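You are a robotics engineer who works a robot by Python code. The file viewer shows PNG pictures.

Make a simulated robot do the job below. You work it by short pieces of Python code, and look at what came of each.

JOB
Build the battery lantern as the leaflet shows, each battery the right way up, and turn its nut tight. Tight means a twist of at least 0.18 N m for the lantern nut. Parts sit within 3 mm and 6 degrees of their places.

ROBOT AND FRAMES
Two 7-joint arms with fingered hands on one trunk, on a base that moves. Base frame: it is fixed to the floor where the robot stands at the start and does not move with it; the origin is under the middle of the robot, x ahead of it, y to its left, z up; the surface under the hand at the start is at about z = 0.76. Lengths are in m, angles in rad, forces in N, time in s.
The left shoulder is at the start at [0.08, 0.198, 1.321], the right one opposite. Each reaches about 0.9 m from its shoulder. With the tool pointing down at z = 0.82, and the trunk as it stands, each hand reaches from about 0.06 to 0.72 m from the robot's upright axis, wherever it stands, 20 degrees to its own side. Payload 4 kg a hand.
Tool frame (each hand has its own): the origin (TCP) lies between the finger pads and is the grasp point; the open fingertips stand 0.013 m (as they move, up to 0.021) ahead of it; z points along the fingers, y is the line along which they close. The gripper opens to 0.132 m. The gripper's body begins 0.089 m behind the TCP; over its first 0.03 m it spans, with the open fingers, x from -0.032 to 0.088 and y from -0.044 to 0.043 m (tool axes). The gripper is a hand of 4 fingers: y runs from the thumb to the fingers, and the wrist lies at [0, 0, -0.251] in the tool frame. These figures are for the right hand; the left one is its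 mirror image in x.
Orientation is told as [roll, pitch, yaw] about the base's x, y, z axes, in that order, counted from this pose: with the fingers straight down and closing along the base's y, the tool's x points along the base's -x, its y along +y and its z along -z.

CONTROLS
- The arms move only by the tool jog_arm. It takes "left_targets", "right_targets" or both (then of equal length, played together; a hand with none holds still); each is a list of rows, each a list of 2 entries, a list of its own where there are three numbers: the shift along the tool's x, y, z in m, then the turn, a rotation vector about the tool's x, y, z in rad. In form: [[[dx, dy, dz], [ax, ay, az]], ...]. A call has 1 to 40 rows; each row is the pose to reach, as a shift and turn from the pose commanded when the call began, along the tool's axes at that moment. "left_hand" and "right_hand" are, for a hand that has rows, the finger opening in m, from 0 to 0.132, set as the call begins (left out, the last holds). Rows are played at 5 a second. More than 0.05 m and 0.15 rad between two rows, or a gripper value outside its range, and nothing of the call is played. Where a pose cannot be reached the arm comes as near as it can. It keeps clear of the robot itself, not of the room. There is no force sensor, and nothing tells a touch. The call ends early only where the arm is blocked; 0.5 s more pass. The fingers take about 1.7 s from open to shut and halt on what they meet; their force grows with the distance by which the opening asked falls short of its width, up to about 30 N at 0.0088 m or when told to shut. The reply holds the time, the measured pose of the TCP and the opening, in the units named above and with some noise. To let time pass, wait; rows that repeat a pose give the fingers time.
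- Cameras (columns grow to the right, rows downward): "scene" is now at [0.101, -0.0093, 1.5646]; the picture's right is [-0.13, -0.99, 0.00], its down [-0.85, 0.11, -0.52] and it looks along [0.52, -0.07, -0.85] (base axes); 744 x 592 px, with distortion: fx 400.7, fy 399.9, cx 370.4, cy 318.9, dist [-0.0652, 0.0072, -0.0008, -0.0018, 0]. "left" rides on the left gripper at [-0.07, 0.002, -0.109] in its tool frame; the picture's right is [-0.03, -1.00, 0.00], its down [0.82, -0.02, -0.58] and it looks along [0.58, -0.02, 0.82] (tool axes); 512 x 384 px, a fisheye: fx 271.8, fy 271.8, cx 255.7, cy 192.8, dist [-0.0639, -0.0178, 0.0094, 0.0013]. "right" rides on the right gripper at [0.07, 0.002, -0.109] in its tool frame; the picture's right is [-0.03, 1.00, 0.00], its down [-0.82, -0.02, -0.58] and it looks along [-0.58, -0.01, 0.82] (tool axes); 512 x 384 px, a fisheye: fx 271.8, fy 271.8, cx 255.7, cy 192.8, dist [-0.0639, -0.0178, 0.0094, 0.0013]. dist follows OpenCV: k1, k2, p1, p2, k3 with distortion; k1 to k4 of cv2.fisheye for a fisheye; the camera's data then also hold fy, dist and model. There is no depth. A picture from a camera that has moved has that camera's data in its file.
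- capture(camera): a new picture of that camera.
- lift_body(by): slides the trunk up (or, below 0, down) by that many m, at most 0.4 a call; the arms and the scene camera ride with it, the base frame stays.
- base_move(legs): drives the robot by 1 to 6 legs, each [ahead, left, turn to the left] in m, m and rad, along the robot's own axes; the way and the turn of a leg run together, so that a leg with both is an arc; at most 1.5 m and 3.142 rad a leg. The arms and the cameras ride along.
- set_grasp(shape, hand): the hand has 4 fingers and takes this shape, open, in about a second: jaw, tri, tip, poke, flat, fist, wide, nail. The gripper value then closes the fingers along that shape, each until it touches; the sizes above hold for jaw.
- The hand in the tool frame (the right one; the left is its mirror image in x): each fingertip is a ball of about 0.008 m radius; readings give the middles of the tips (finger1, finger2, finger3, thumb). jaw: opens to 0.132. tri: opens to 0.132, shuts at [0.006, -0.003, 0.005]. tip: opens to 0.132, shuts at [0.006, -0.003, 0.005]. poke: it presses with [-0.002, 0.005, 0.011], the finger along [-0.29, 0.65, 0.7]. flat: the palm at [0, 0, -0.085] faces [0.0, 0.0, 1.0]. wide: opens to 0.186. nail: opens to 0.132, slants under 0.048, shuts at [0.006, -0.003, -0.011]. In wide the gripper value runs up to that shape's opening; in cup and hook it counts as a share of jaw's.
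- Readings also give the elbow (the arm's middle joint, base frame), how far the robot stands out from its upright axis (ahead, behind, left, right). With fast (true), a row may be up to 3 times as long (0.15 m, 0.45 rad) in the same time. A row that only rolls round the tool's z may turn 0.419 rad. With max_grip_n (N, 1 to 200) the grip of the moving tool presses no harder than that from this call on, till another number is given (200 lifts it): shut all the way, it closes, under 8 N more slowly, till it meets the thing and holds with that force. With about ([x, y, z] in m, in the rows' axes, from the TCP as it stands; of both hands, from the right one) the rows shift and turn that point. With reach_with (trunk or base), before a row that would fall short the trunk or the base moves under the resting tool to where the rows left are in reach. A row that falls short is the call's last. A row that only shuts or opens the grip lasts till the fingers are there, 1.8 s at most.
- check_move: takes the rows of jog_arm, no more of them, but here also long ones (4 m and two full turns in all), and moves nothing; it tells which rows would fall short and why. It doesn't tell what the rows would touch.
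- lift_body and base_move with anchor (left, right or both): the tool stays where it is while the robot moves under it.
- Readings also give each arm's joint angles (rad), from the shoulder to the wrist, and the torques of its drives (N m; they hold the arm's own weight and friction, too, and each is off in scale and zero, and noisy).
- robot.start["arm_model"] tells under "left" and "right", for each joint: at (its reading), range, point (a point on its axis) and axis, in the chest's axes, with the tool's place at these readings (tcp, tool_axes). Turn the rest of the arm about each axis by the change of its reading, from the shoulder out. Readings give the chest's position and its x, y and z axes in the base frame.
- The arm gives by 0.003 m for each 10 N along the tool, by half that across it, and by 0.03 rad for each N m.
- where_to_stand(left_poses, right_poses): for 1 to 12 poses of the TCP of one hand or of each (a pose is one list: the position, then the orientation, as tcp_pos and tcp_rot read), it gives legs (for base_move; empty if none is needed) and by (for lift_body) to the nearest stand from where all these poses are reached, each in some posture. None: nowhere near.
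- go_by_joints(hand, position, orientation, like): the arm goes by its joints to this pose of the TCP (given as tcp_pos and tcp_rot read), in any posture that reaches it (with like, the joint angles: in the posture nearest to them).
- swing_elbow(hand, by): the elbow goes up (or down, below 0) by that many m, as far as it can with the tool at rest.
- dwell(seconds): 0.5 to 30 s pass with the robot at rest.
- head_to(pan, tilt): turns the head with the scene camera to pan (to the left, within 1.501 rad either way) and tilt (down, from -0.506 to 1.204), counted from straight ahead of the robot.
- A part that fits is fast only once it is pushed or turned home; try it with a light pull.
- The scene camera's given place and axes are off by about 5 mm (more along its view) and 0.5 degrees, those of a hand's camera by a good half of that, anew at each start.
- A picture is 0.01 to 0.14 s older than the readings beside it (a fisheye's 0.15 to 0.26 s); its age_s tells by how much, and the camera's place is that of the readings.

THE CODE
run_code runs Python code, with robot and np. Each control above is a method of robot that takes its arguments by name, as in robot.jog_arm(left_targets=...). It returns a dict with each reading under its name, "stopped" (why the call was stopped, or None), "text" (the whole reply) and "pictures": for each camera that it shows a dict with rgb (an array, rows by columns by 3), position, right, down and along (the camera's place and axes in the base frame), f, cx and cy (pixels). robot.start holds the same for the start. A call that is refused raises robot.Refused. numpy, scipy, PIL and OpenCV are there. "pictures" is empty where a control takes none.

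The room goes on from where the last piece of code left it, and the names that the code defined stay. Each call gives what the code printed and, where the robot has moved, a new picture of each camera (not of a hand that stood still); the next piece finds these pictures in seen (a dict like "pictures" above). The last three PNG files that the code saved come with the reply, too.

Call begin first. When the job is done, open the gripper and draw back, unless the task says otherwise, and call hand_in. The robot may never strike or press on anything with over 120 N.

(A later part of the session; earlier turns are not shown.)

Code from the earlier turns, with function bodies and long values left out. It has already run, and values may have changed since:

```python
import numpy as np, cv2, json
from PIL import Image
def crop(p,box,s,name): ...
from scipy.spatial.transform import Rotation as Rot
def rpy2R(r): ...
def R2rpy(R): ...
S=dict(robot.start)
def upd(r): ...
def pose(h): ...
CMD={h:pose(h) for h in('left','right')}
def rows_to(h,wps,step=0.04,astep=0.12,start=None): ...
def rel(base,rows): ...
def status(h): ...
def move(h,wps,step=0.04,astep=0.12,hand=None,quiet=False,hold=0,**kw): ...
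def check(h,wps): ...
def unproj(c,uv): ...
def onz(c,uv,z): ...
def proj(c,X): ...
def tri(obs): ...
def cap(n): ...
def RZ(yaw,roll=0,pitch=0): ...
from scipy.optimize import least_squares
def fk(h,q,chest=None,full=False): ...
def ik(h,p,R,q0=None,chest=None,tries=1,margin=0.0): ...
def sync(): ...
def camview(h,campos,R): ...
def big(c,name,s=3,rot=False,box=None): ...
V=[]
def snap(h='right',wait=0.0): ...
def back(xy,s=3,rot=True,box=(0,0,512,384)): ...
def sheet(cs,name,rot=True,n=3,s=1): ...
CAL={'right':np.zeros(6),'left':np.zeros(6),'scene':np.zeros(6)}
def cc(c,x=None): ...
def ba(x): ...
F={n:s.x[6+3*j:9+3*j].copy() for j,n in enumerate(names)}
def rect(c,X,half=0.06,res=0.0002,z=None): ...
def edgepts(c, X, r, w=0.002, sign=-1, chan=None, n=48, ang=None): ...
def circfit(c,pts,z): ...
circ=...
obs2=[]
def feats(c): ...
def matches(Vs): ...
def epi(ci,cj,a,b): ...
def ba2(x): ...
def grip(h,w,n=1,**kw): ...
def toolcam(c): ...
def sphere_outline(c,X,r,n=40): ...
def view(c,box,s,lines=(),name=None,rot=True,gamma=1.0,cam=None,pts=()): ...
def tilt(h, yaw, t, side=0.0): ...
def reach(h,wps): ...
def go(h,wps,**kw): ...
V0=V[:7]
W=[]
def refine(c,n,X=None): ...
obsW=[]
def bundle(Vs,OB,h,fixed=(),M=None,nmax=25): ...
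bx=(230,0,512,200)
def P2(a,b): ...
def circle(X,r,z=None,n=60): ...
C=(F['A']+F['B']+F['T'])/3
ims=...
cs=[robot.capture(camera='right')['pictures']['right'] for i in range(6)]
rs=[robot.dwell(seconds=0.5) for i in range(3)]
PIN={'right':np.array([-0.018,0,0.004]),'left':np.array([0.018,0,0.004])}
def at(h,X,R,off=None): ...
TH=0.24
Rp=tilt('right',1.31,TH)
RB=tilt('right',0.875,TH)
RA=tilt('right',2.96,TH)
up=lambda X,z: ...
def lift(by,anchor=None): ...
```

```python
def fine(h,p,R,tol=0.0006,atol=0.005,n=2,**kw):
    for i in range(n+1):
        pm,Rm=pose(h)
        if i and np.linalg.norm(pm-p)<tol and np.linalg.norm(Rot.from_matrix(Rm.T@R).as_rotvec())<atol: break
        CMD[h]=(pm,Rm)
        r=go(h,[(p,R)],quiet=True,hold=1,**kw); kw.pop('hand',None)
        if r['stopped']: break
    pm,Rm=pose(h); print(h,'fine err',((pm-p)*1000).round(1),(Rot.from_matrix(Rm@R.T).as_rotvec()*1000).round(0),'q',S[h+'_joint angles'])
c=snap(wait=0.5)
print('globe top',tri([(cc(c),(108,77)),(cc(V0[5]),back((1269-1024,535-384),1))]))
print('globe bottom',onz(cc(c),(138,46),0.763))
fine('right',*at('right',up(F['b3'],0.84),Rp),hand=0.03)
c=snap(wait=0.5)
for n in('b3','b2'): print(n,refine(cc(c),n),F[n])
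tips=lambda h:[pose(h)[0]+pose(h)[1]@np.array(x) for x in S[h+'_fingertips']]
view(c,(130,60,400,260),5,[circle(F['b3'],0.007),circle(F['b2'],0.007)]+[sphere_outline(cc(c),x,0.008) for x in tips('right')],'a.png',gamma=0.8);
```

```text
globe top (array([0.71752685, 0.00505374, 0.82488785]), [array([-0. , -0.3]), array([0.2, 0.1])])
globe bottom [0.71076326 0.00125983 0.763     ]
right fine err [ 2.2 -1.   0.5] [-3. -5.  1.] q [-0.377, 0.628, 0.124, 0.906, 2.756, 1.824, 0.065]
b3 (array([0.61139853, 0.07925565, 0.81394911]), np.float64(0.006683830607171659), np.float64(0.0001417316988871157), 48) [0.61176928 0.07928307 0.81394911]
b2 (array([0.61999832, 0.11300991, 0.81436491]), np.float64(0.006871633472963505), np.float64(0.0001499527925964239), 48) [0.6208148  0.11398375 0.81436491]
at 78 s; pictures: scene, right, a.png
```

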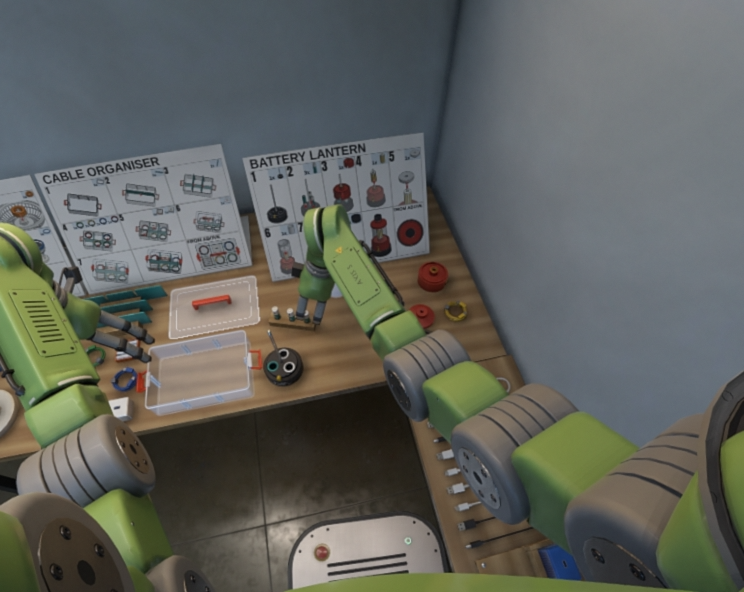

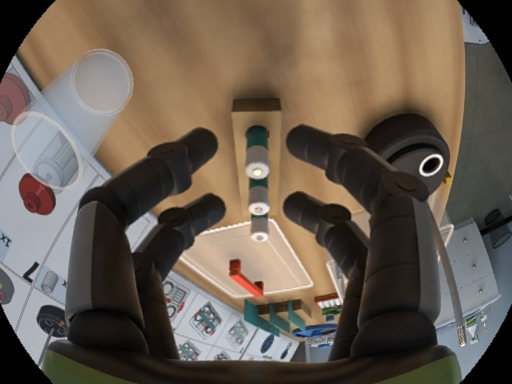

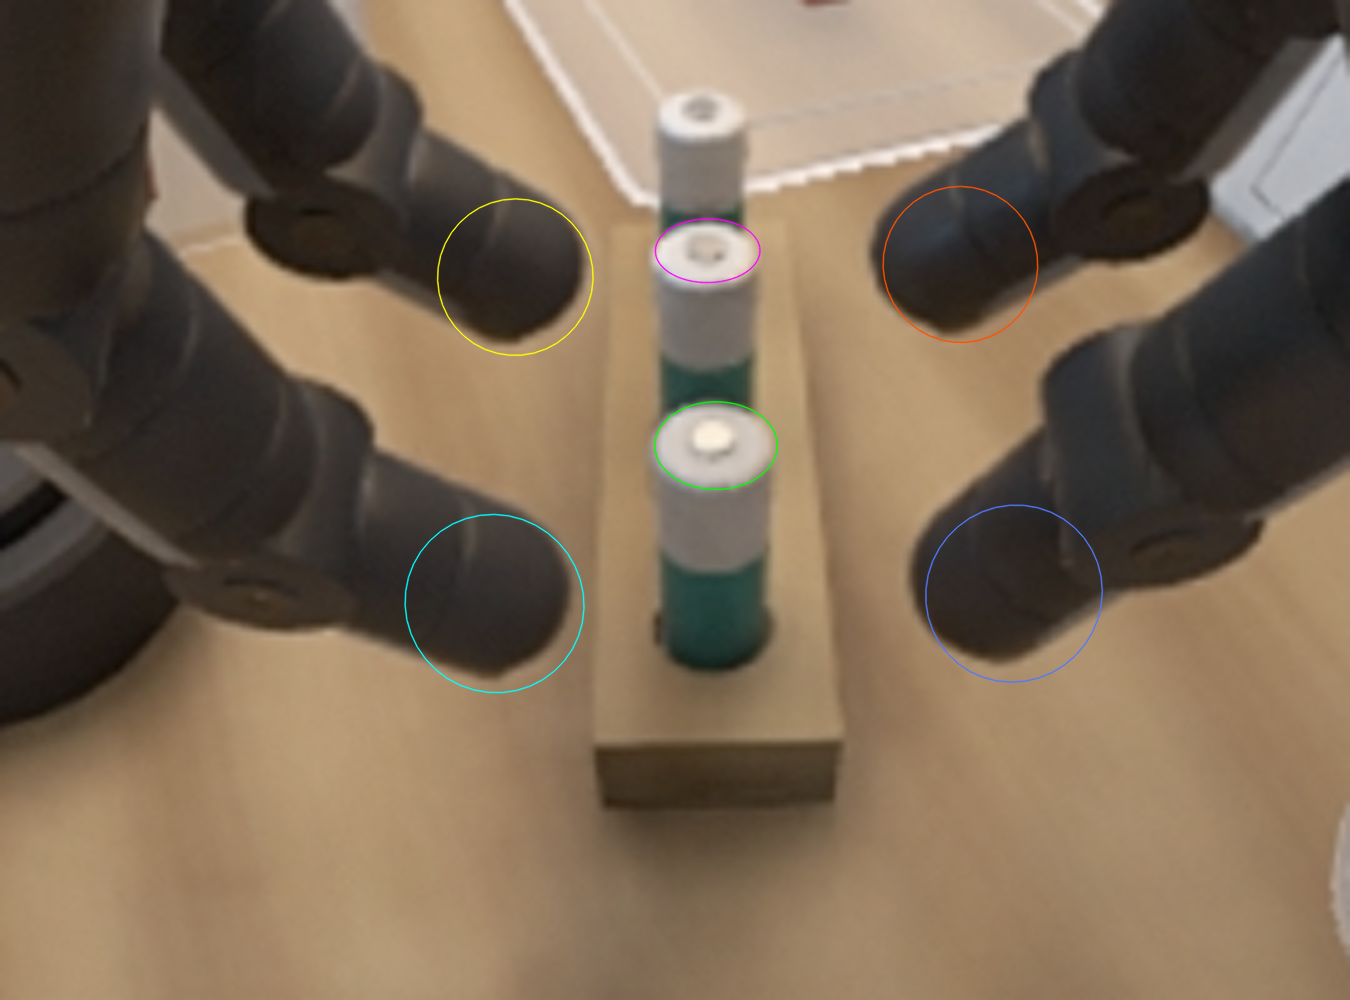

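```python
ptar,Rtar=at('right',up(F['b3'],0.84),Rp)
def nudge(h,d,rv=(0,0,0),hold=1,**kw):
    p,R=CMD[h]
    return move(h,[(p+np.array(d,float),Rot.from_rotvec(rv).as_matrix()@R)],quiet=True,hold=hold,**kw)
def perr(h,p,R):
    pm,Rm=pose(h); return ((pm-p)*1000).round(1),(Rot.from_matrix(Rm@R.T).as_rotvec()*1000).round(0)
print(perr('right',ptar,Rtar))
for d in [(0,0,0),(-0.001,0,0),(-0.001,0,0),(-0.001,0,0),(0.001,0,0),(0.001,0,0),(0,0.001,0),(0,0.001,0),(0,-0.001,0),(0,0,0.003),(0,0,-0.003)]:
    nudge('right',d); a=perr('right',ptar,Rtar); upd(robot.dwell(seconds=1.0)); print(d,a,perr('right',ptar,Rtar),S['chest position'])
```

```text
(array([ 2. , -1.1,  0.4]), array([-2., -4.,  1.]))
(0, 0, 0) (array([ 2. , -1.1,  0.4]), array([-2., -4.,  1.])) (array([ 2. , -1.1,  0.4]), array([-2., -4.,  1.])) [0.003, 0.0011, 1.3274]
(-0.001, 0, 0) (array([-0.6,  0.6, -1.2]), array([ 2., -4., -1.])) (array([-0.5,  0.7, -1. ]), array([ 4., -4., -1.])) [0.003, 0.0011, 1.3274]
(-0.001, 0, 0) (array([-1.4,  0.1, -0.8]), array([ 4., -4., -1.])) (array([-1.1,  0.3, -0.7]), array([ 4., -4., -1.])) [0.003, 0.0011, 1.3274]
(-0.001, 0, 0) (array([-0.8, -0.5,  0.4]), array([ 4., -4., -1.])) (array([-0.8, -0.5,  0.3]), array([ 4., -4., -1.])) [0.003, 0.0011, 1.3274]
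(0.001, 0, 0) (array([-1.5,  0.3, -0. ]), array([ 4., -4., -1.])) (array([-1.6,  0.2, -0. ]), array([ 4., -4., -1.])) [0.003, 0.0011, 1.3274]
(0.001, 0, 0) (array([-0.7, -1.2,  0.3]), array([ 4., -4., -1.])) (array([-1. , -1.3, -0. ]), array([ 4., -4., -1.])) [0.003, 0.0011, 1.3274]
(0, 0.001, 0) (array([0.3, 1.6, 0.3]), array([ 4., -4., -1.])) (array([0.1, 1.5, 0.1]), array([ 4., -4., -1.])) [0.003, 0.0011, 1.3274]
(0, 0.001, 0) (array([0.1, 1.5, 0.1]), array([ 4., -4., -1.])) (array([0.1, 1.5, 0.1]), array([ 4., -4., -1.])) [0.003, 0.0011, 1.3274]
(0, -0.001, 0) (array([0.1, 1.5, 0.1]), array([ 4., -4., -1.])) (array([0.1, 1.5, 0.1]), array([ 4., -4., -1.])) [0.003, 0.0011, 1.3274]
(0, 0, 0.003) (array([-0.6,  1.1,  3.4]), array([ 4., -4., -1.])) (array([-0.4,  1.1,  3.5]), array([ 4., -4., -1.])) [0.003, 0.0011, 1.3274]
(0, 0, -0.003) (array([ 0.6,  1.1, -0.9]), array([ 2., -4., -1.])) (array([ 0.4,  1.1, -0.9]), array([ 4., -4., -1.])) [0.003, 0.0011, 1.3274]
at 95 s; pictures: scene
```

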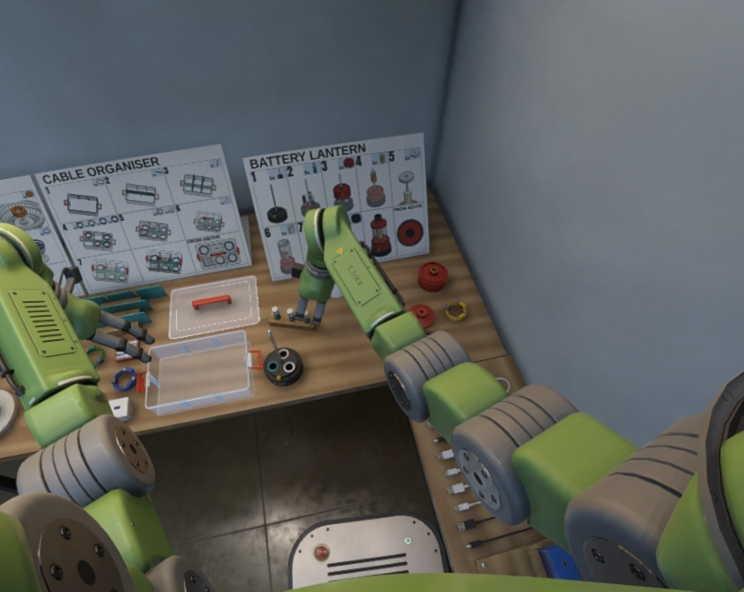

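```python
def fine(h,p,R,tol=0.0007,atol=0.008,n=4,gain=0.7,**kw):
    pm,Rm=pose(h)
    if np.linalg.norm(pm-CMD[h][0])>0.003: CMD[h]=(pm,Rm)
    r=go(h,[(p,R)],quiet=True,hold=1,**kw); kw.pop('hand',None)
    for i in range(n):
        if r['stopped']: break
        pm,Rm=pose(h); e=p-pm; ea=Rot.from_matrix(R@Rm.T).as_rotvec()
        if np.linalg.norm(e)<tol and np.linalg.norm(ea)<atol: break
        r=nudge(h,gain*e,0.5*ea if np.linalg.norm(ea)>atol*0.6 else (0,0,0),**kw)
        CMD[h]=(np.array(p,float),R)
    print(h,'fine err',*perr(h,p,R),'q',S[h+'_joint angles'],'n',i if n else 0)
Xb=np.array([0.6114,0.0792,0.8055])
fine('right',*at('right',Xb,Rp),step=0.01)
c=snap(wait=0.5); print(refine(cc(c),'b3'))
i1=view(c,(170,100,350,250),4,[circle(F['b3'],0.007)]+[sphere_outline(cc(c),x,0.008) for x in tips('right')],gamma=0.8)
grip('right',0.016,2)
c=snap(wait=0.5); print(refine(cc(c),'b3'))
i2=view(c,(170,100,350,250),4,[circle(F['b3'],0.007)]+[sphere_outline(cc(c),x,0.008) for x in tips('right')],gamma=0.8)
Image.fromarray(np.hstack([i1,i2])).save('a.png')
print(tips('right'))
```

```text
right fine err [ 0.7  0.5 -0.2] [-3.  4. -0.] q [-0.375, 0.675, 0.052, 0.815, 2.826, 1.684, 0.106] n 3
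(array([0.61159664, 0.07655861, 0.81394911]), np.float64(0.006820223871905052), np.float64(0.0001741517887817387), 48)
grip right 0.016 -> 0.0144 [[0.0179, 0.0158, 0.0054], [-0.0178, 0.0172, 0.0059], [-0.0173, -0.0168, 0.0057], [0.018, -0.0163, 0.0051]] None
(array([0.61183916, 0.07621613, 0.81394911]), np.float64(0.006757174337647517), np.float64(0.00021891747692066432), 48)
[array([0.58784717, 0.05040969, 0.79547821]), array([0.59628147, 0.08381685, 0.80404349]), array([0.62728563, 0.07549006, 0.80496887]), array([0.61881656, 0.04196124, 0.79565259])]
at 101 s; pictures: scene, right, a.png
```

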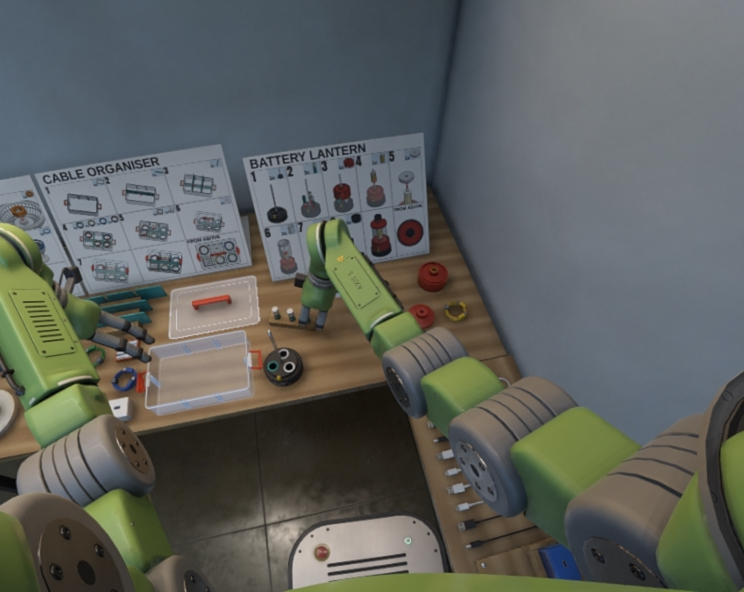

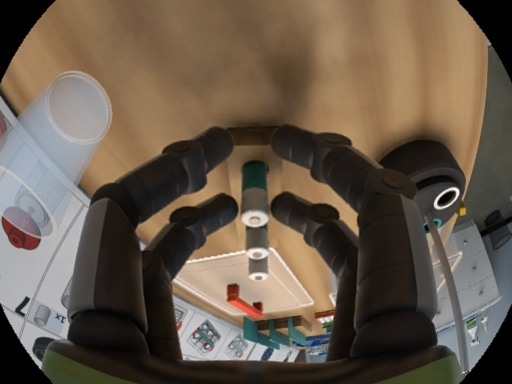

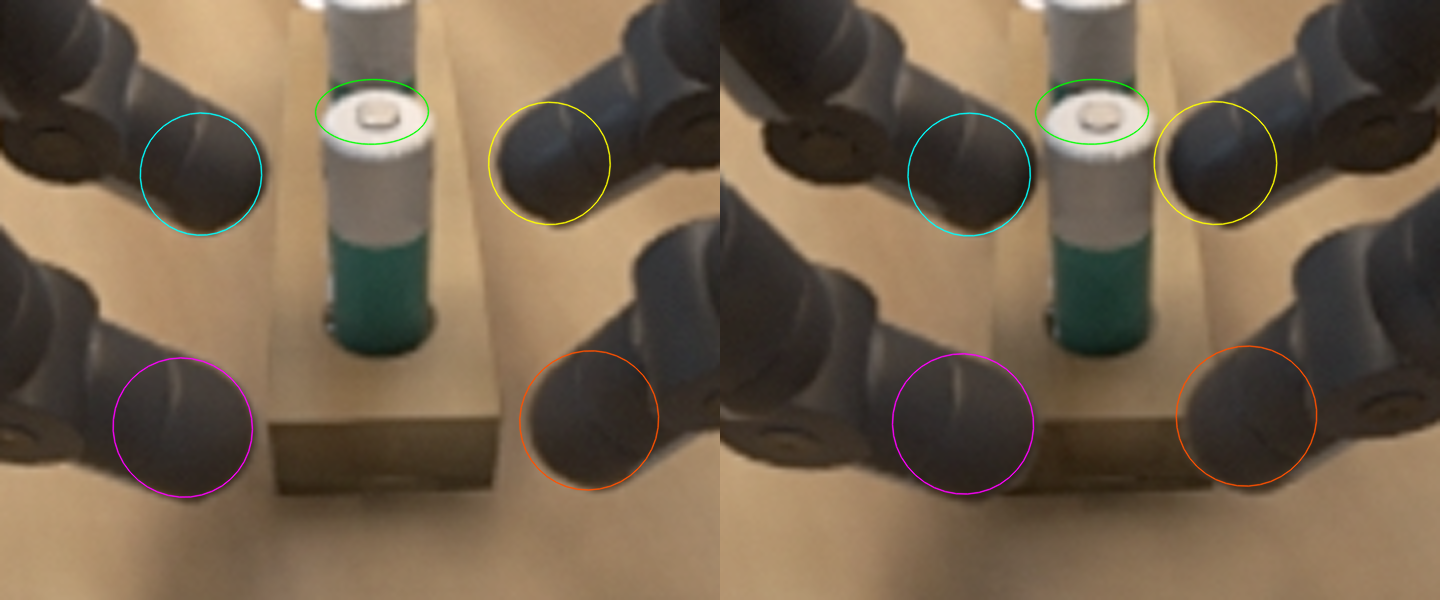

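```python
A=[]
for v in V:
    if v['hand']!='right': continue
    p,R=v['tcp']; Mx=np.stack([v['right'],v['down'],v['along']],1)
    A.append(np.r_[R.T@(v['position']-p)*1000,Rot.from_matrix(R.T@Mx).as_rotvec()*1000])
A=np.array(A); print(A.round(1)); print(A.mean(0),A.std(0))
```

```text
[[ 6.9000e+01  2.1000e+00 -1.0840e+02 -4.7800e+02 -4.8830e+02  1.5419e+03]
 [ 6.7200e+01  8.0000e-01 -1.0810e+02 -4.7800e+02 -4.9080e+02  1.5403e+03]
 [ 6.9400e+01 -1.0000e-01 -1.0850e+02 -4.7690e+02 -4.8790e+02  1.5427e+03]
 [ 7.0300e+01 -1.0000e-01 -1.0920e+02 -4.7910e+02 -4.8670e+02  1.5404e+03]
 [ 6.7500e+01  1.4000e+00 -1.0850e+02 -4.7790e+02 -4.8930e+02  1.5401e+03]
 [ 7.0000e+01  2.1000e+00 -1.0800e+02 -4.7710e+02 -4.8960e+02  1.5418e+03]
 [ 6.8600e+01  1.5000e+00 -1.0770e+02 -4.7910e+02 -4.8990e+02  1.5394e+03]
 [ 6.8700e+01  5.0000e-01 -1.0850e+02 -4.7780e+02 -4.8750e+02  1.5419e+03]
 [ 6.8700e+01  6.0000e-01 -1.0850e+02 -4.7780e+02 -4.8740e+02  1.5418e+03]
 [ 6.8700e+01  5.0000e-01 -1.0850e+02 -4.7780e+02 -4.8750e+02  1.5419e+03]
 [ 6.8700e+01  5.0000e-01 -1.0850e+02 -4.7780e+02 -4.8750e+02  1.5419e+03]
 [ 6.8700e+01  5.0000e-01 -1.0850e+02 -4.7780e+02 -4.8740e+02  1.5418e+03]
 [ 6.8700e+01  6.0000e-01 -1.0850e+02 -4.7780e+02 -4.8740e+02  1.5418e+03]
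 [ 6.8700e+01  5.0000e-01 -1.0850e+02 -4.7780e+02 -4.8740e+02  1.5418e+03]
 [ 6.8700e+01  5.0000e-01 -1.0850e+02 -4.7780e+02 -4.8740e+02  1.5418e+03]
 [ 6.8900e+01  1.4000e+00 -1.0740e+02 -4.7620e+02 -4.9180e+02  1.5396e+03]
 [ 6.8700e+01  1.1000e+00 -1.0800e+02 -4.7630e+02 -4.9040e+02  1.5395e+03]
 [ 6.9300e+01  1.6000e+00 -1.0760e+02 -4.7990e+02 -4.8820e+02  1.5426e+03]
 [ 6.8800e+01  8.0000e-01 -1.0680e+02 -4.7840e+02 -4.8860e+02  1.5412e+03]
 [ 6.8500e+01  1.1000e+00 -1.0890e+02 -4.7960e+02 -4.9080e+02  1.5389e+03]
 [ 6.9800e+01  5.0000e-01 -1.0760e+02 -4.7510e+02 -4.9170e+02  1.5413e+03]
 [ 6.8400e+01  2.0000e+00 -1.0760e+02 -4.7420e+02 -4.8980e+02  1.5410e+03]
 [ 7.1100e+01 -2.0000e-01 -1.0940e+02 -4.7610e+02 -4.8680e+02  1.5419e+03]
 [ 7.1200e+01 -3.0000e-01 -1.0950e+02 -4.7610e+02 -4.8670e+02  1.5419e+03]]
[ 6.90000931e+01  8.34620700e-01 -1.08294835e+02 -4.77523381e+02
 -4.88618294e+02  1.54121596e+03] [0.91239858 0.70119563 0.62494066 1.31816754 1.5662386  1.03572801]
at 101 s; pictures: none, as the robot has not moved
```

```python
MOUNT={'right':A.mean(0)/1000}
def fromtcp(v):
    p,R=v['tcp']; m=MOUNT[v['hand']]; d=dict(v)
    d['position']=p+R@m[:3]; Mx=R@Rot.from_rotvec(m[3:]).as_matrix(); d['right'],d['down'],d['along']=Mx.T
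    return d
VV=V0+W; OO=obs2+obsW; MM=matches(VV)
def bundle0(Vs,OB,M,h='right'):
    nm=sorted({n for o in OB for n in o})
    def f(x):
        res=[];cs=[cc(v,x[:6]) for v in Vs]
        for i,o in enumerate(OB):
            for n,uv in o.items():
                j=nm.index(n); res.append(proj(cs[i],x[6+3*j:9+3*j])-uv)
        n1=sum(len(r) for r in res)
        for i,j,a,b in M: res.append(0.3*epi(cs[i],cs[j],a[::2],b[::2]))
        f.n1=n1
        return np.r_[np.concatenate(res),x[:3]/0.003*.5,x[3:6]/0.005*.5]
    s=least_squares(f,np.r_[CAL[h],np.concatenate([F[n] for n in nm])],x_scale=0.001,loss='soft_l1',max_nfev=12)
    print(s.x[:6].round(4),'pts rms',np.sqrt(np.mean(s.fun[:f.n1]**2)),'epi',np.median(np.abs(s.fun[f.n1:-6]))/0.3)
    return s
s1_=bundle0(VV,OO,MM); s2_=bundle0([fromtcp(v) for v in VV],OO,MM)
def mix(v):
    d=fromtcp(v); 
    for k in('position','right','down','along'): d[k]=(d[k]+v[k])/2
    return d
s3_=bundle0([mix(v) for v in VV],OO,MM)
```

```text
[ 0.0016 -0.002   0.0058 -0.0001  0.      0.0011] pts rms 0.5165222667045074 epi 0.3254837441973709
[ 0.0027 -0.003   0.0046 -0.0023 -0.0003  0.0016] pts rms 0.48429087708668483 epi 0.3059237485951896
[ 0.0022 -0.0025  0.0052 -0.0012 -0.0001  0.0014] pts rms 0.3922996688417228 epi 0.2592456434636297
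at 101 s; pictures: none, as the robot has not moved
```

```python
CAL['right']=np.array([0.0023,-0.002,0.0048,-0.0013,-0.0003,0.0014])
def tcp_from_cam(v):
    m=MOUNT[v['hand']]; Mx=np.stack([v['right'],v['down'],v['along']],1); U,_,Vt=np.linalg.svd(Mx);Mx=U@Vt
    R=Mx@Rot.from_rotvec(m[3:]).as_matrix().T
    return v['position']-R@m[:3],R
def best_pose(v):
    p1,R1=v['tcp'];p2,R2=tcp_from_cam(v)
    return (p1+p2)/2,R1@Rot.from_rotvec(Rot.from_matrix(R1.T@R2).as_rotvec()/2).as_matrix()
def camat(v,p,R):
    d=dict(v); d['tcp']=(p,R); return cc(fromtcp(d))
def wc(v): return camat(v,*best_pose(v))
def tcam(v): return camat(v,np.zeros(3),np.eye(3))
nm=sorted({n for o in OO for n in o})
for n in nm:
    F[n],e=tri([(wc(v),o[n]) for v,o in zip(VV,OO) if n in o]); print(n,F[n].round(4),np.abs(e).max())
C=(F['A']+F['B']+F['T'])/3
c=V[-1]; pb,Rb=best_pose(c)
o=refine(wc(c),'b3'); print(o)
Xt=Rb.T@(o[0]-pb); dn=Rb.T@np.array([0,0,-1.]); print('top in tool',Xt,'axis at tip z',Xt+dn*(0.0055-Xt[2])/dn[2])
view(c,(170,100,350,250),6,[circle(F['b3'],0.007),circle(o[0],0.007,0.778)]+[sphere_outline(wc(c),pb+Rb@np.array(x),0.008) for x in S['right_fingertips']],'a.png',gamma=0.8,cam=wc(c));
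```

```text
A [0.5198 0.1329 0.797 ] 0.6
B [0.4864 0.1207 0.7971] 0.7
T [0.4925 0.1557 0.7973] 0.7
b1 [0.6304 0.149  0.8109] 0.6
b2 [0.6211 0.1143 0.8112] 0.7
b3 [0.612  0.0794 0.8107] 0.7
led [ 0.5088 -0.1188  0.8042] 1.1
refl [ 0.6153 -0.0739  0.7765] 0.5
rod [0.5    0.1357 0.9282] 1.8
(array([0.61218139, 0.07937359, 0.81071991]), np.float64(0.006892898044237109), np.float64(0.00025645441314204416), 48)
top in tool [-0.02020669  0.00035555 -0.00088811] axis at tip z [-0.01866417  0.00033494  0.0055    ]
at 101 s; pictures: a.png
```

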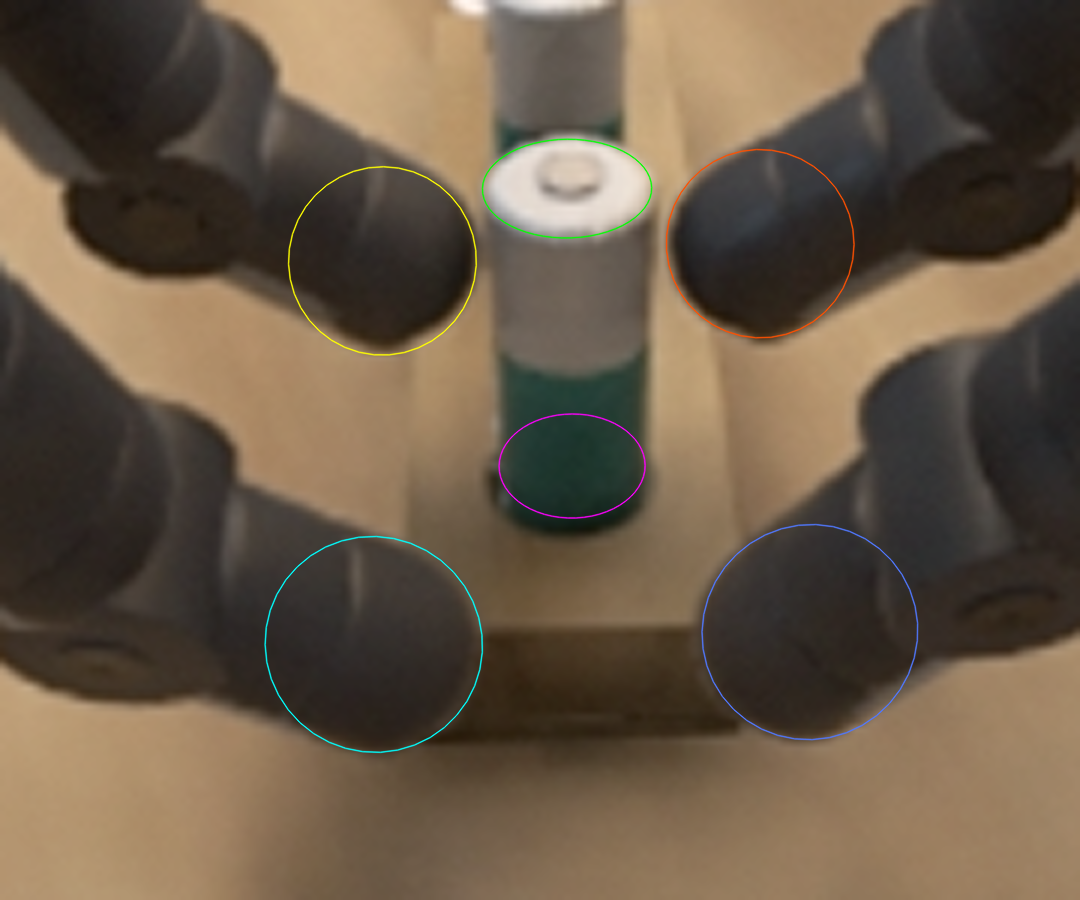

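```python
grip('right',0.007,3)
c1=snap(wait=0.5)
p,R=CMD['right']
go('right',[(p+[0,0,0.02],R)],step=0.005)
go('right',[(p+[0,0,0.06],R)],step=0.015)
c2=snap(wait=0.5); print(S['right_width'],S['right_fingertips'])
dn0=dn.copy(); Xt0=Xt.copy()
def circ3(X,ax,r,n=50):
    ax=np.array(ax,float);ax/=np.linalg.norm(ax);a=np.cross(ax,[0.1,1,0.13]);a/=np.linalg.norm(a);b=np.cross(ax,a)
    th=np.linspace(0,2*np.pi,n); return np.array(X)+r*(np.outer(np.cos(th),a)+np.outer(np.sin(th),b))
L=[circ3(Xt0,dn0,0.007),circ3(Xt0+dn0*0.049,dn0,0.007),circ3(Xt0+dn0*0.017,dn0,0.007)]
Image.fromarray(np.hstack([view(c,(195,110,315,250),6,L,gamma=0.8,cam=tcam(c)) for c in(c1,c2)])).save('a.png')
```

```text
grip right 0.007 -> 0.0091 [[0.0185, 0.0035, 0.0025], [-0.0179, 0.0119, 0.0045], [-0.0176, -0.0122, 0.0045], [0.0176, -0.0066, 0.0034]] None
right pos [0.6052 0.0603 0.8252] rot [ 0.003 -0.238  1.309] w 0.0072 q [-0.375, 0.642, 0.101, 0.871, 2.782, 1.777, 0.08] t 104.0
   err mm [-1.4 -1.1  0.1] ang 0.004
right pos [0.6067 0.0621 0.8677] rot [ 0.002 -0.238  1.309] w 0.0071 q [-0.375, 0.604, 0.188, 0.946, 2.7, 1.944, 0.023] t 105.1
   err mm [0.1 0.7 2.6] ang 0.003
0.0072 [[0.0181, 0.011, 0.0051], [-0.0184, 0.0125, 0.0055], [-0.0179, -0.0129, 0.006], [0.0183, -0.0109, 0.0049]]
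at 106 s; pictures: scene, right, a.png
```

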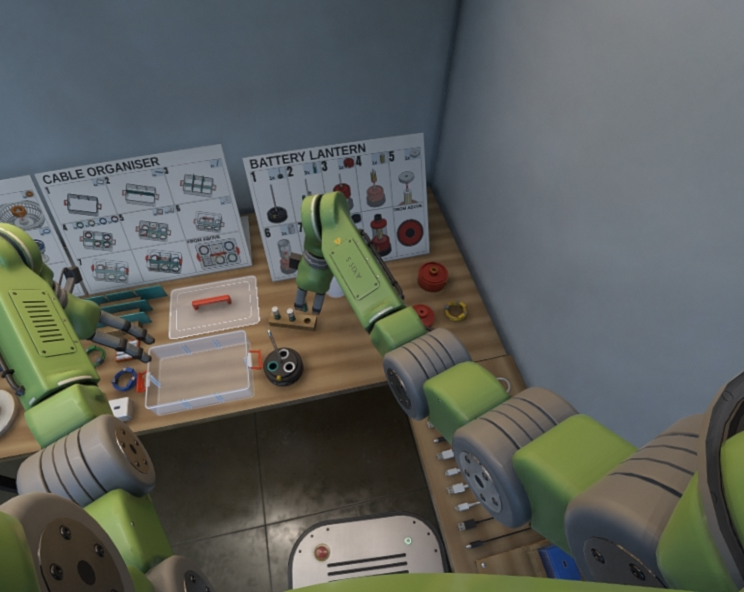

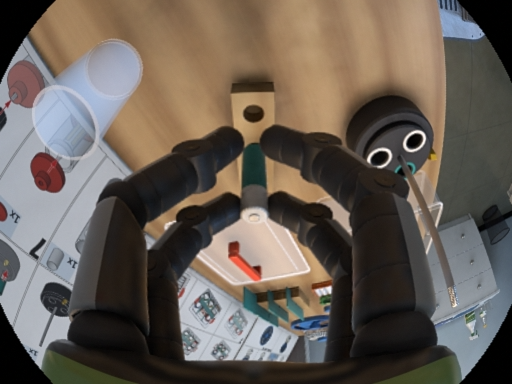

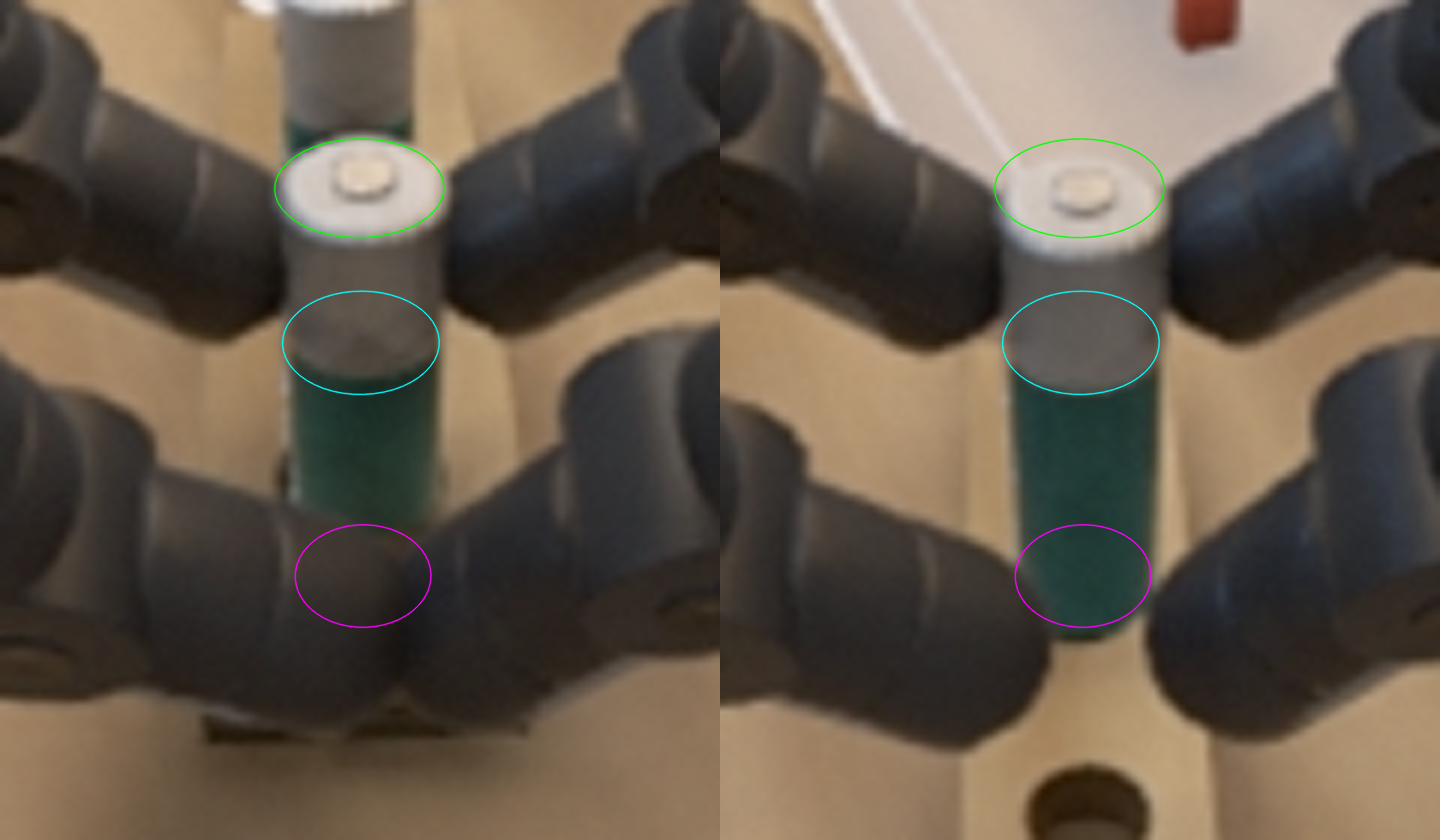

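```python
go('right',[at('right',up(F['B'],0.875)+[0.02,-0.04,0],RB),at('right',up(F['B'],0.87),RB)],step=0.025)
c3=snap(wait=0.5); print(S['right_width'],S['right_fingertips'])
Xt1=Xt0+dn0*0.002
L=[circ3(Xt1,dn0,0.007),circ3(Xt1+dn0*0.049,dn0,0.007),circ3(Xt1+dn0*0.015,dn0,0.007)]
pb,Rb=best_pose(c3)
L2=[(circle(F[n],0.0117)-pb)@Rb for n in 'ABT']
Image.fromarray(np.hstack([view(c2,(195,70,315,250),6,L,gamma=0.8,cam=tcam(c2)),view(c3,(195,70,315,250),6,L+L2,gamma=0.8,cam=tcam(c3))])).save('a.png')
```

```text
right pos [0.4741 0.108  0.8703] rot [-0.003 -0.238  0.874] w 0.0065 q [-0.632, 0.157, 0.361, 1.436, 2.463, 2.131, 0.609] t 107.5
   err mm [-0.5  1.5  0.7] ang 0.004
0.0069 [[0.0181, 0.011, 0.0051], [-0.0184, 0.0113, 0.0041], [-0.0184, -0.0119, 0.0051], [0.0183, -0.0109, 0.0049]]
at 108 s; pictures: scene, right, a.png
```

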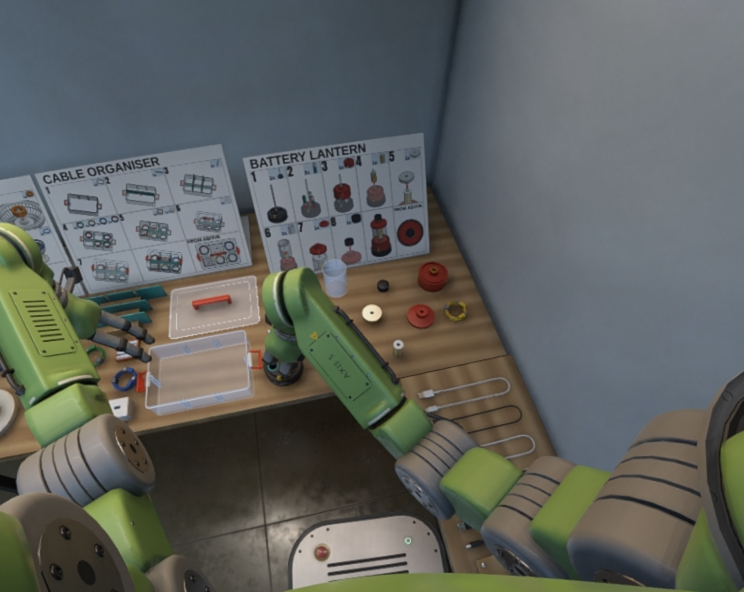

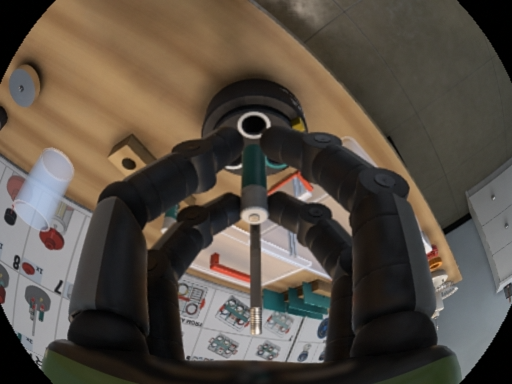

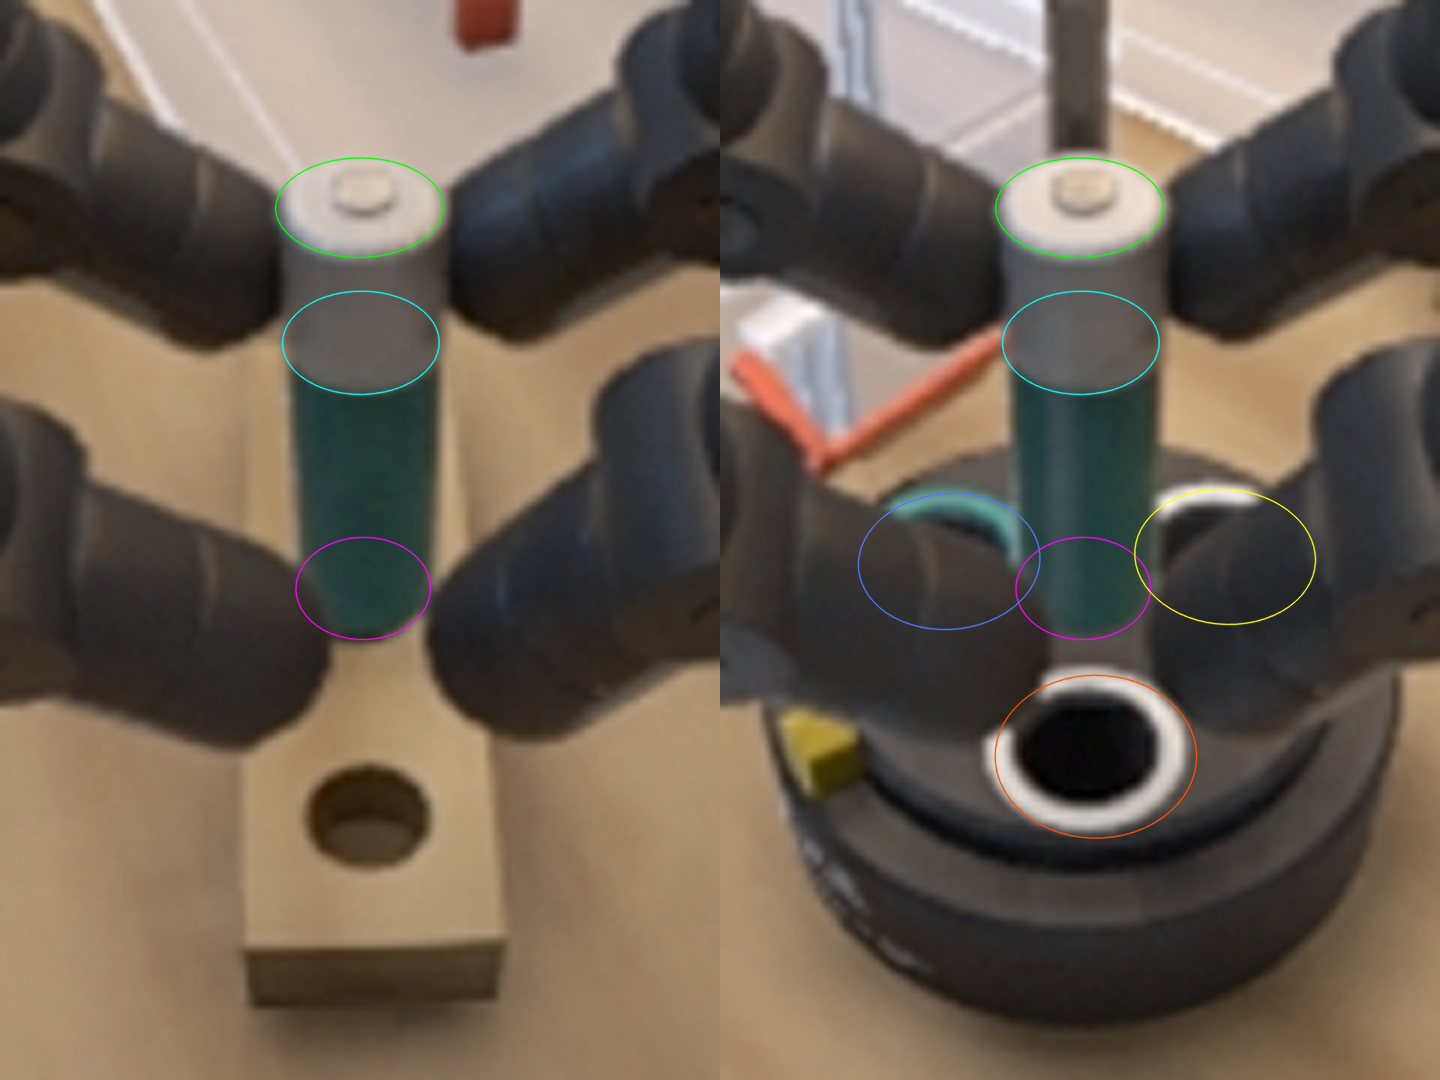

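```python
BT=Xt1+np.array([0,-0.0003,0]); BD=dn0.copy()
def ringfit(c,n,X=None,ang=None,inner=False):
    X=(F[n] if X is None else X).copy(); r,sg,ch,w=circ[n]
    if inner: r,sg,w=0.0085,1,0.002
    for it in range(3):
        pts=edgepts(c,X,r,w,sg,ch,ang=ang); Q=onz(c,pts,X[2])[:,:2]
        s=least_squares(lambda x:np.linalg.norm(Q-x,axis=1)-r,X[:2],loss='cauchy',f_scale=0.0002,x_scale=0.001); X[:2]=s.x
    return X,np.median(np.abs(s.fun)),len(pts)
def batoff(c,n,name=None,box=(195,70,315,250)):
    pb,Rb=best_pose(c); w=wc(c)
    o=ringfit(w,n); oi=ringfit(w,n,o[0],inner=True)
    foot=pb+Rb@(BT+BD*0.049); ax=Rb@BD
    print('ring',o,oi,'foot',foot.round(4),'axis',ax.round(3))
    if name: view(c,box,6,[circ3(pb+Rb@BT,ax,0.007),circ3(foot,ax,0.007),circle(o[0],0.0117),circle(foot,0.007,o[0][2])],name,gamma=0.8,cam=w)
    return (o[0]+oi[0])/2-foot
d=batoff(c3,'B'); print(d)
nudge('right',[d[0],d[1],d[2]+0.014],step=0.01)
c=snap(wait=0.5); d=batoff(c,'B','a.png'); print(d)
```

```text
ring (array([0.48627902, 0.12228832, 0.79711144]), np.float64(0.000149517905082849), 43) (array([0.48624206, 0.12216133, 0.79711144]), np.float64(0.0001865005721016378), 43) foot [0.4871 0.1231 0.8247] axis [ 0.006  0.001 -1.   ]
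[-0.00079434 -0.00085554 -0.02761933]
ring (array([0.48593474, 0.12080784, 0.79711144]), np.float64(0.0001048936954878895), 17) (array([0.48597103, 0.12055038, 0.79711144]), np.float64(0.00010754242831031817), 17) foot [0.4862 0.1204 0.8112] axis [ 0.006  0.002 -1.   ]
[-0.00025302  0.00028667 -0.01409176]
at 109 s; pictures: scene, right, a.png
```

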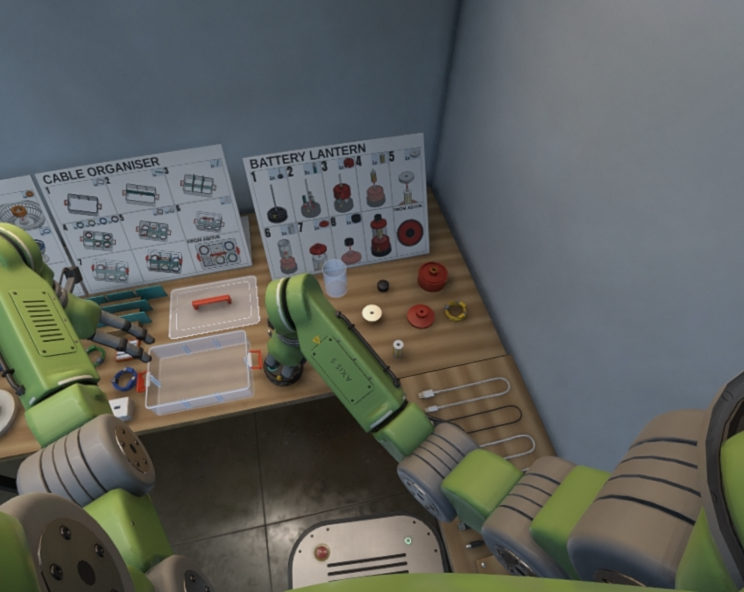

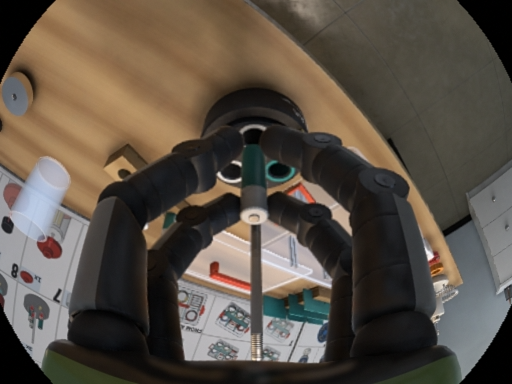

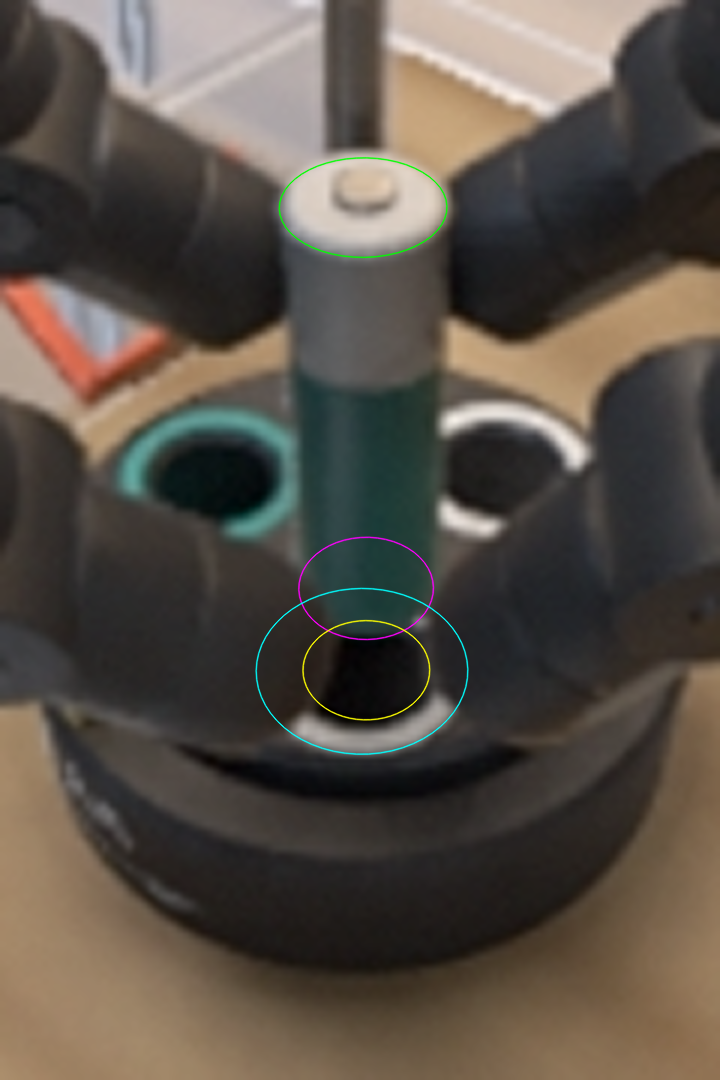

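```python
def shift(c0,c1,box):
    a=cv2.cvtColor(c0['rgb'],cv2.COLOR_RGB2GRAY).astype(np.float32);b=cv2.cvtColor(c1['rgb'],cv2.COLOR_RGB2GRAY).astype(np.float32)
    m=6;k=4
    t=cv2.resize(a[box[1]:box[3],box[0]:box[2]],None,fx=k,fy=k,interpolation=cv2.INTER_CUBIC)
    s=cv2.resize(b[box[1]-m:box[3]+m,box[0]-m:box[2]+m],None,fx=k,fy=k,interpolation=cv2.INTER_CUBIC)
    r=cv2.matchTemplate(s,t,cv2.TM_CCOEFF_NORMED); _,v,_,l=cv2.minMaxLoc(r)
    return l[0]/k-m,l[1]/k-m,round(v,2)
cref=c; ims=[]
for dz in(0.010,0.005,0.005,0.005):
    nudge('right',[0,0,-dz],step=0.003)
    c=snap(wait=0.5); pb,Rb=best_pose(c); foot=pb+Rb@(BT+BD*0.049)
    sh=shift(cref,c,(243,204,266,220))
    print(foot.round(4),sh,S['right_joint torques'],perr('right',*CMD['right']))
    ims.append(view(c,(205,100,305,250),3.6,gamma=0.8))
    if abs(sh[1])>1: break
Image.fromarray(np.hstack(ims)).save('a.png')
```

```text
[0.4855 0.1204 0.8017] (-0.5, -0.5, 0.99) [0.27, 12.91, 8.98, 4.76, 0.11, -0.28, 0.05] (array([-1.2,  0.2,  2. ]), array([ 1., -2., -0.]))
[0.4863 0.1211 0.7962] (0.5, -0.25, 0.99) [0.16, 12.85, 9.0, 4.83, 0.07, -0.27, 0.04] (array([-0.6,  0.7,  0.7]), array([ 1., -2., -0.]))
[0.4872 0.121  0.7912] (-0.25, -1.25, 0.99) [0.53, 13.05, 8.8, 4.76, 0.0, -0.33, 0.03] (array([ 0.7, -0.1,  0.4]), array([ 1., -2., -0.]))
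at 114 s; pictures: scene, right, a.png
```

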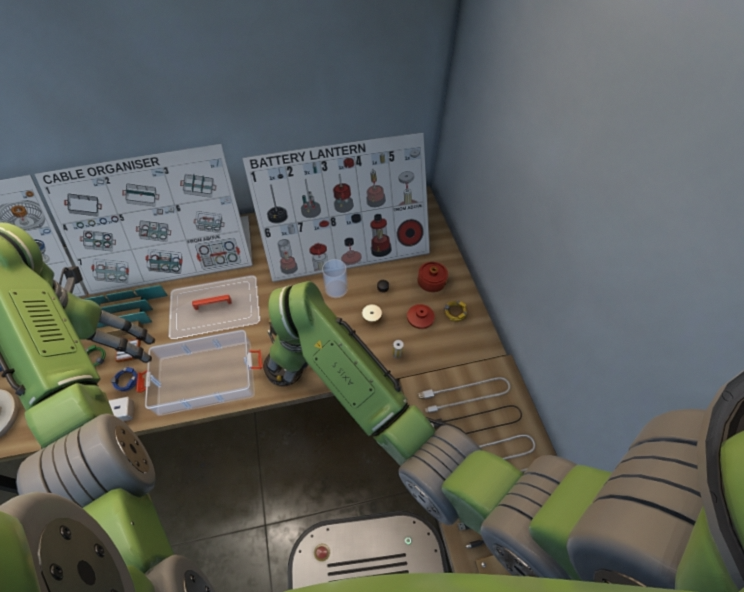

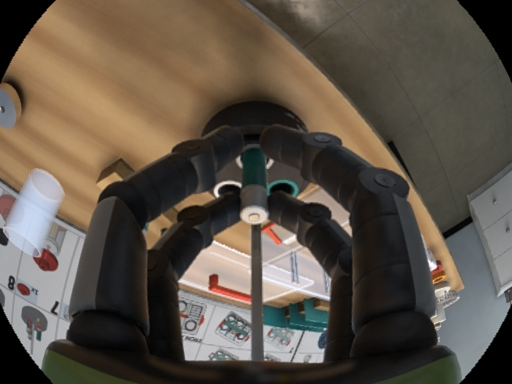

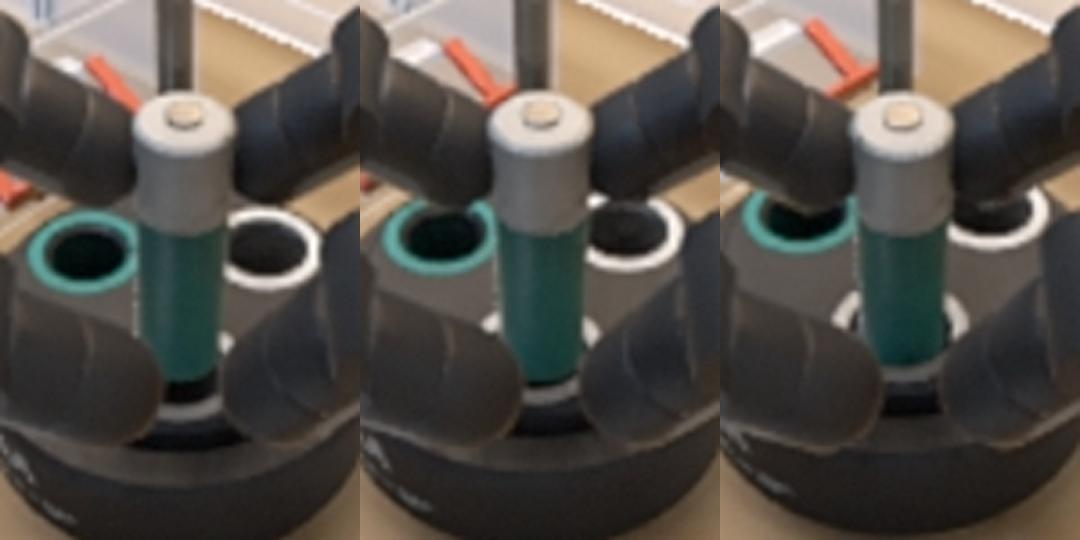

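```python
cref=c; ims=[]
for dz in(0.008,0.008,0.005,0.004,0.003):
    nudge('right',[0,0,-dz],step=0.004)
    c=snap(wait=0.5); pb,Rb=best_pose(c); foot=pb+Rb@(BT+BD*0.049)
    sh=shift(cref,c,(243,204,266,220))
    print(foot.round(4),sh,S['right_joint torques'],perr('right',*CMD['right']),S['right_fingertips'][1:3])
    ims.append(view(c,(205,100,305,250),3,gamma=0.8))
    if sh[1]>1.2: break
Image.fromarray(np.hstack(ims)).save('a.png')
```

```text
[0.4864 0.1214 0.7827] (-0.5, 0.0, 0.99) [0.4, 12.84, 8.58, 4.79, 0.01, -0.23, 0.03] (array([ 0.1,  0.5, -0.4]), array([ 1., -2., -0.])) [[-0.018, 0.0119, 0.0045], [-0.0174, -0.012, 0.0054]]
[0.4864 0.1211 0.7757] (0.0, -0.25, 0.99) [0.25, 12.48, 8.57, 4.53, 0.04, -0.2, 0.02] (array([0.5, 1. , 0.7]), array([ 1., -2., -0.])) [[-0.018, 0.0119, 0.0045], [-0.0174, -0.012, 0.0054]]
[0.4855 0.1206 0.7711] (0.0, 0.0, 0.99) [0.4, 12.03, 8.16, 4.3, -0.07, -0.12, 0.03] (array([-0.7,  0. ,  1.4]), array([ 1., -2., -0.])) [[-0.018, 0.0119, 0.0045], [-0.0174, -0.012, 0.0054]]
[0.4859 0.1211 0.7659] (0.0, 0.0, 1.0) [0.43, 12.13, 8.38, 4.5, -0.06, -0.15, 0.02] (array([-0.8, -0.1,  0. ]), array([ 1., -2., -0.])) [[-0.018, 0.0119, 0.0045], [-0.0174, -0.012, 0.0054]]
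[0.4869 0.1208 0.7647] (0.0, 0.75, 0.99) [0.49, 11.95, 8.03, 4.25, -0.05, -0.17, 0.01] (array([0.2, 0.1, 2.1]), array([ 2., -3., -0.])) [[-0.018, 0.0119, 0.0045], [-0.0174, -0.012, 0.0054]]
at 120 s; pictures: scene, right, a.png
```

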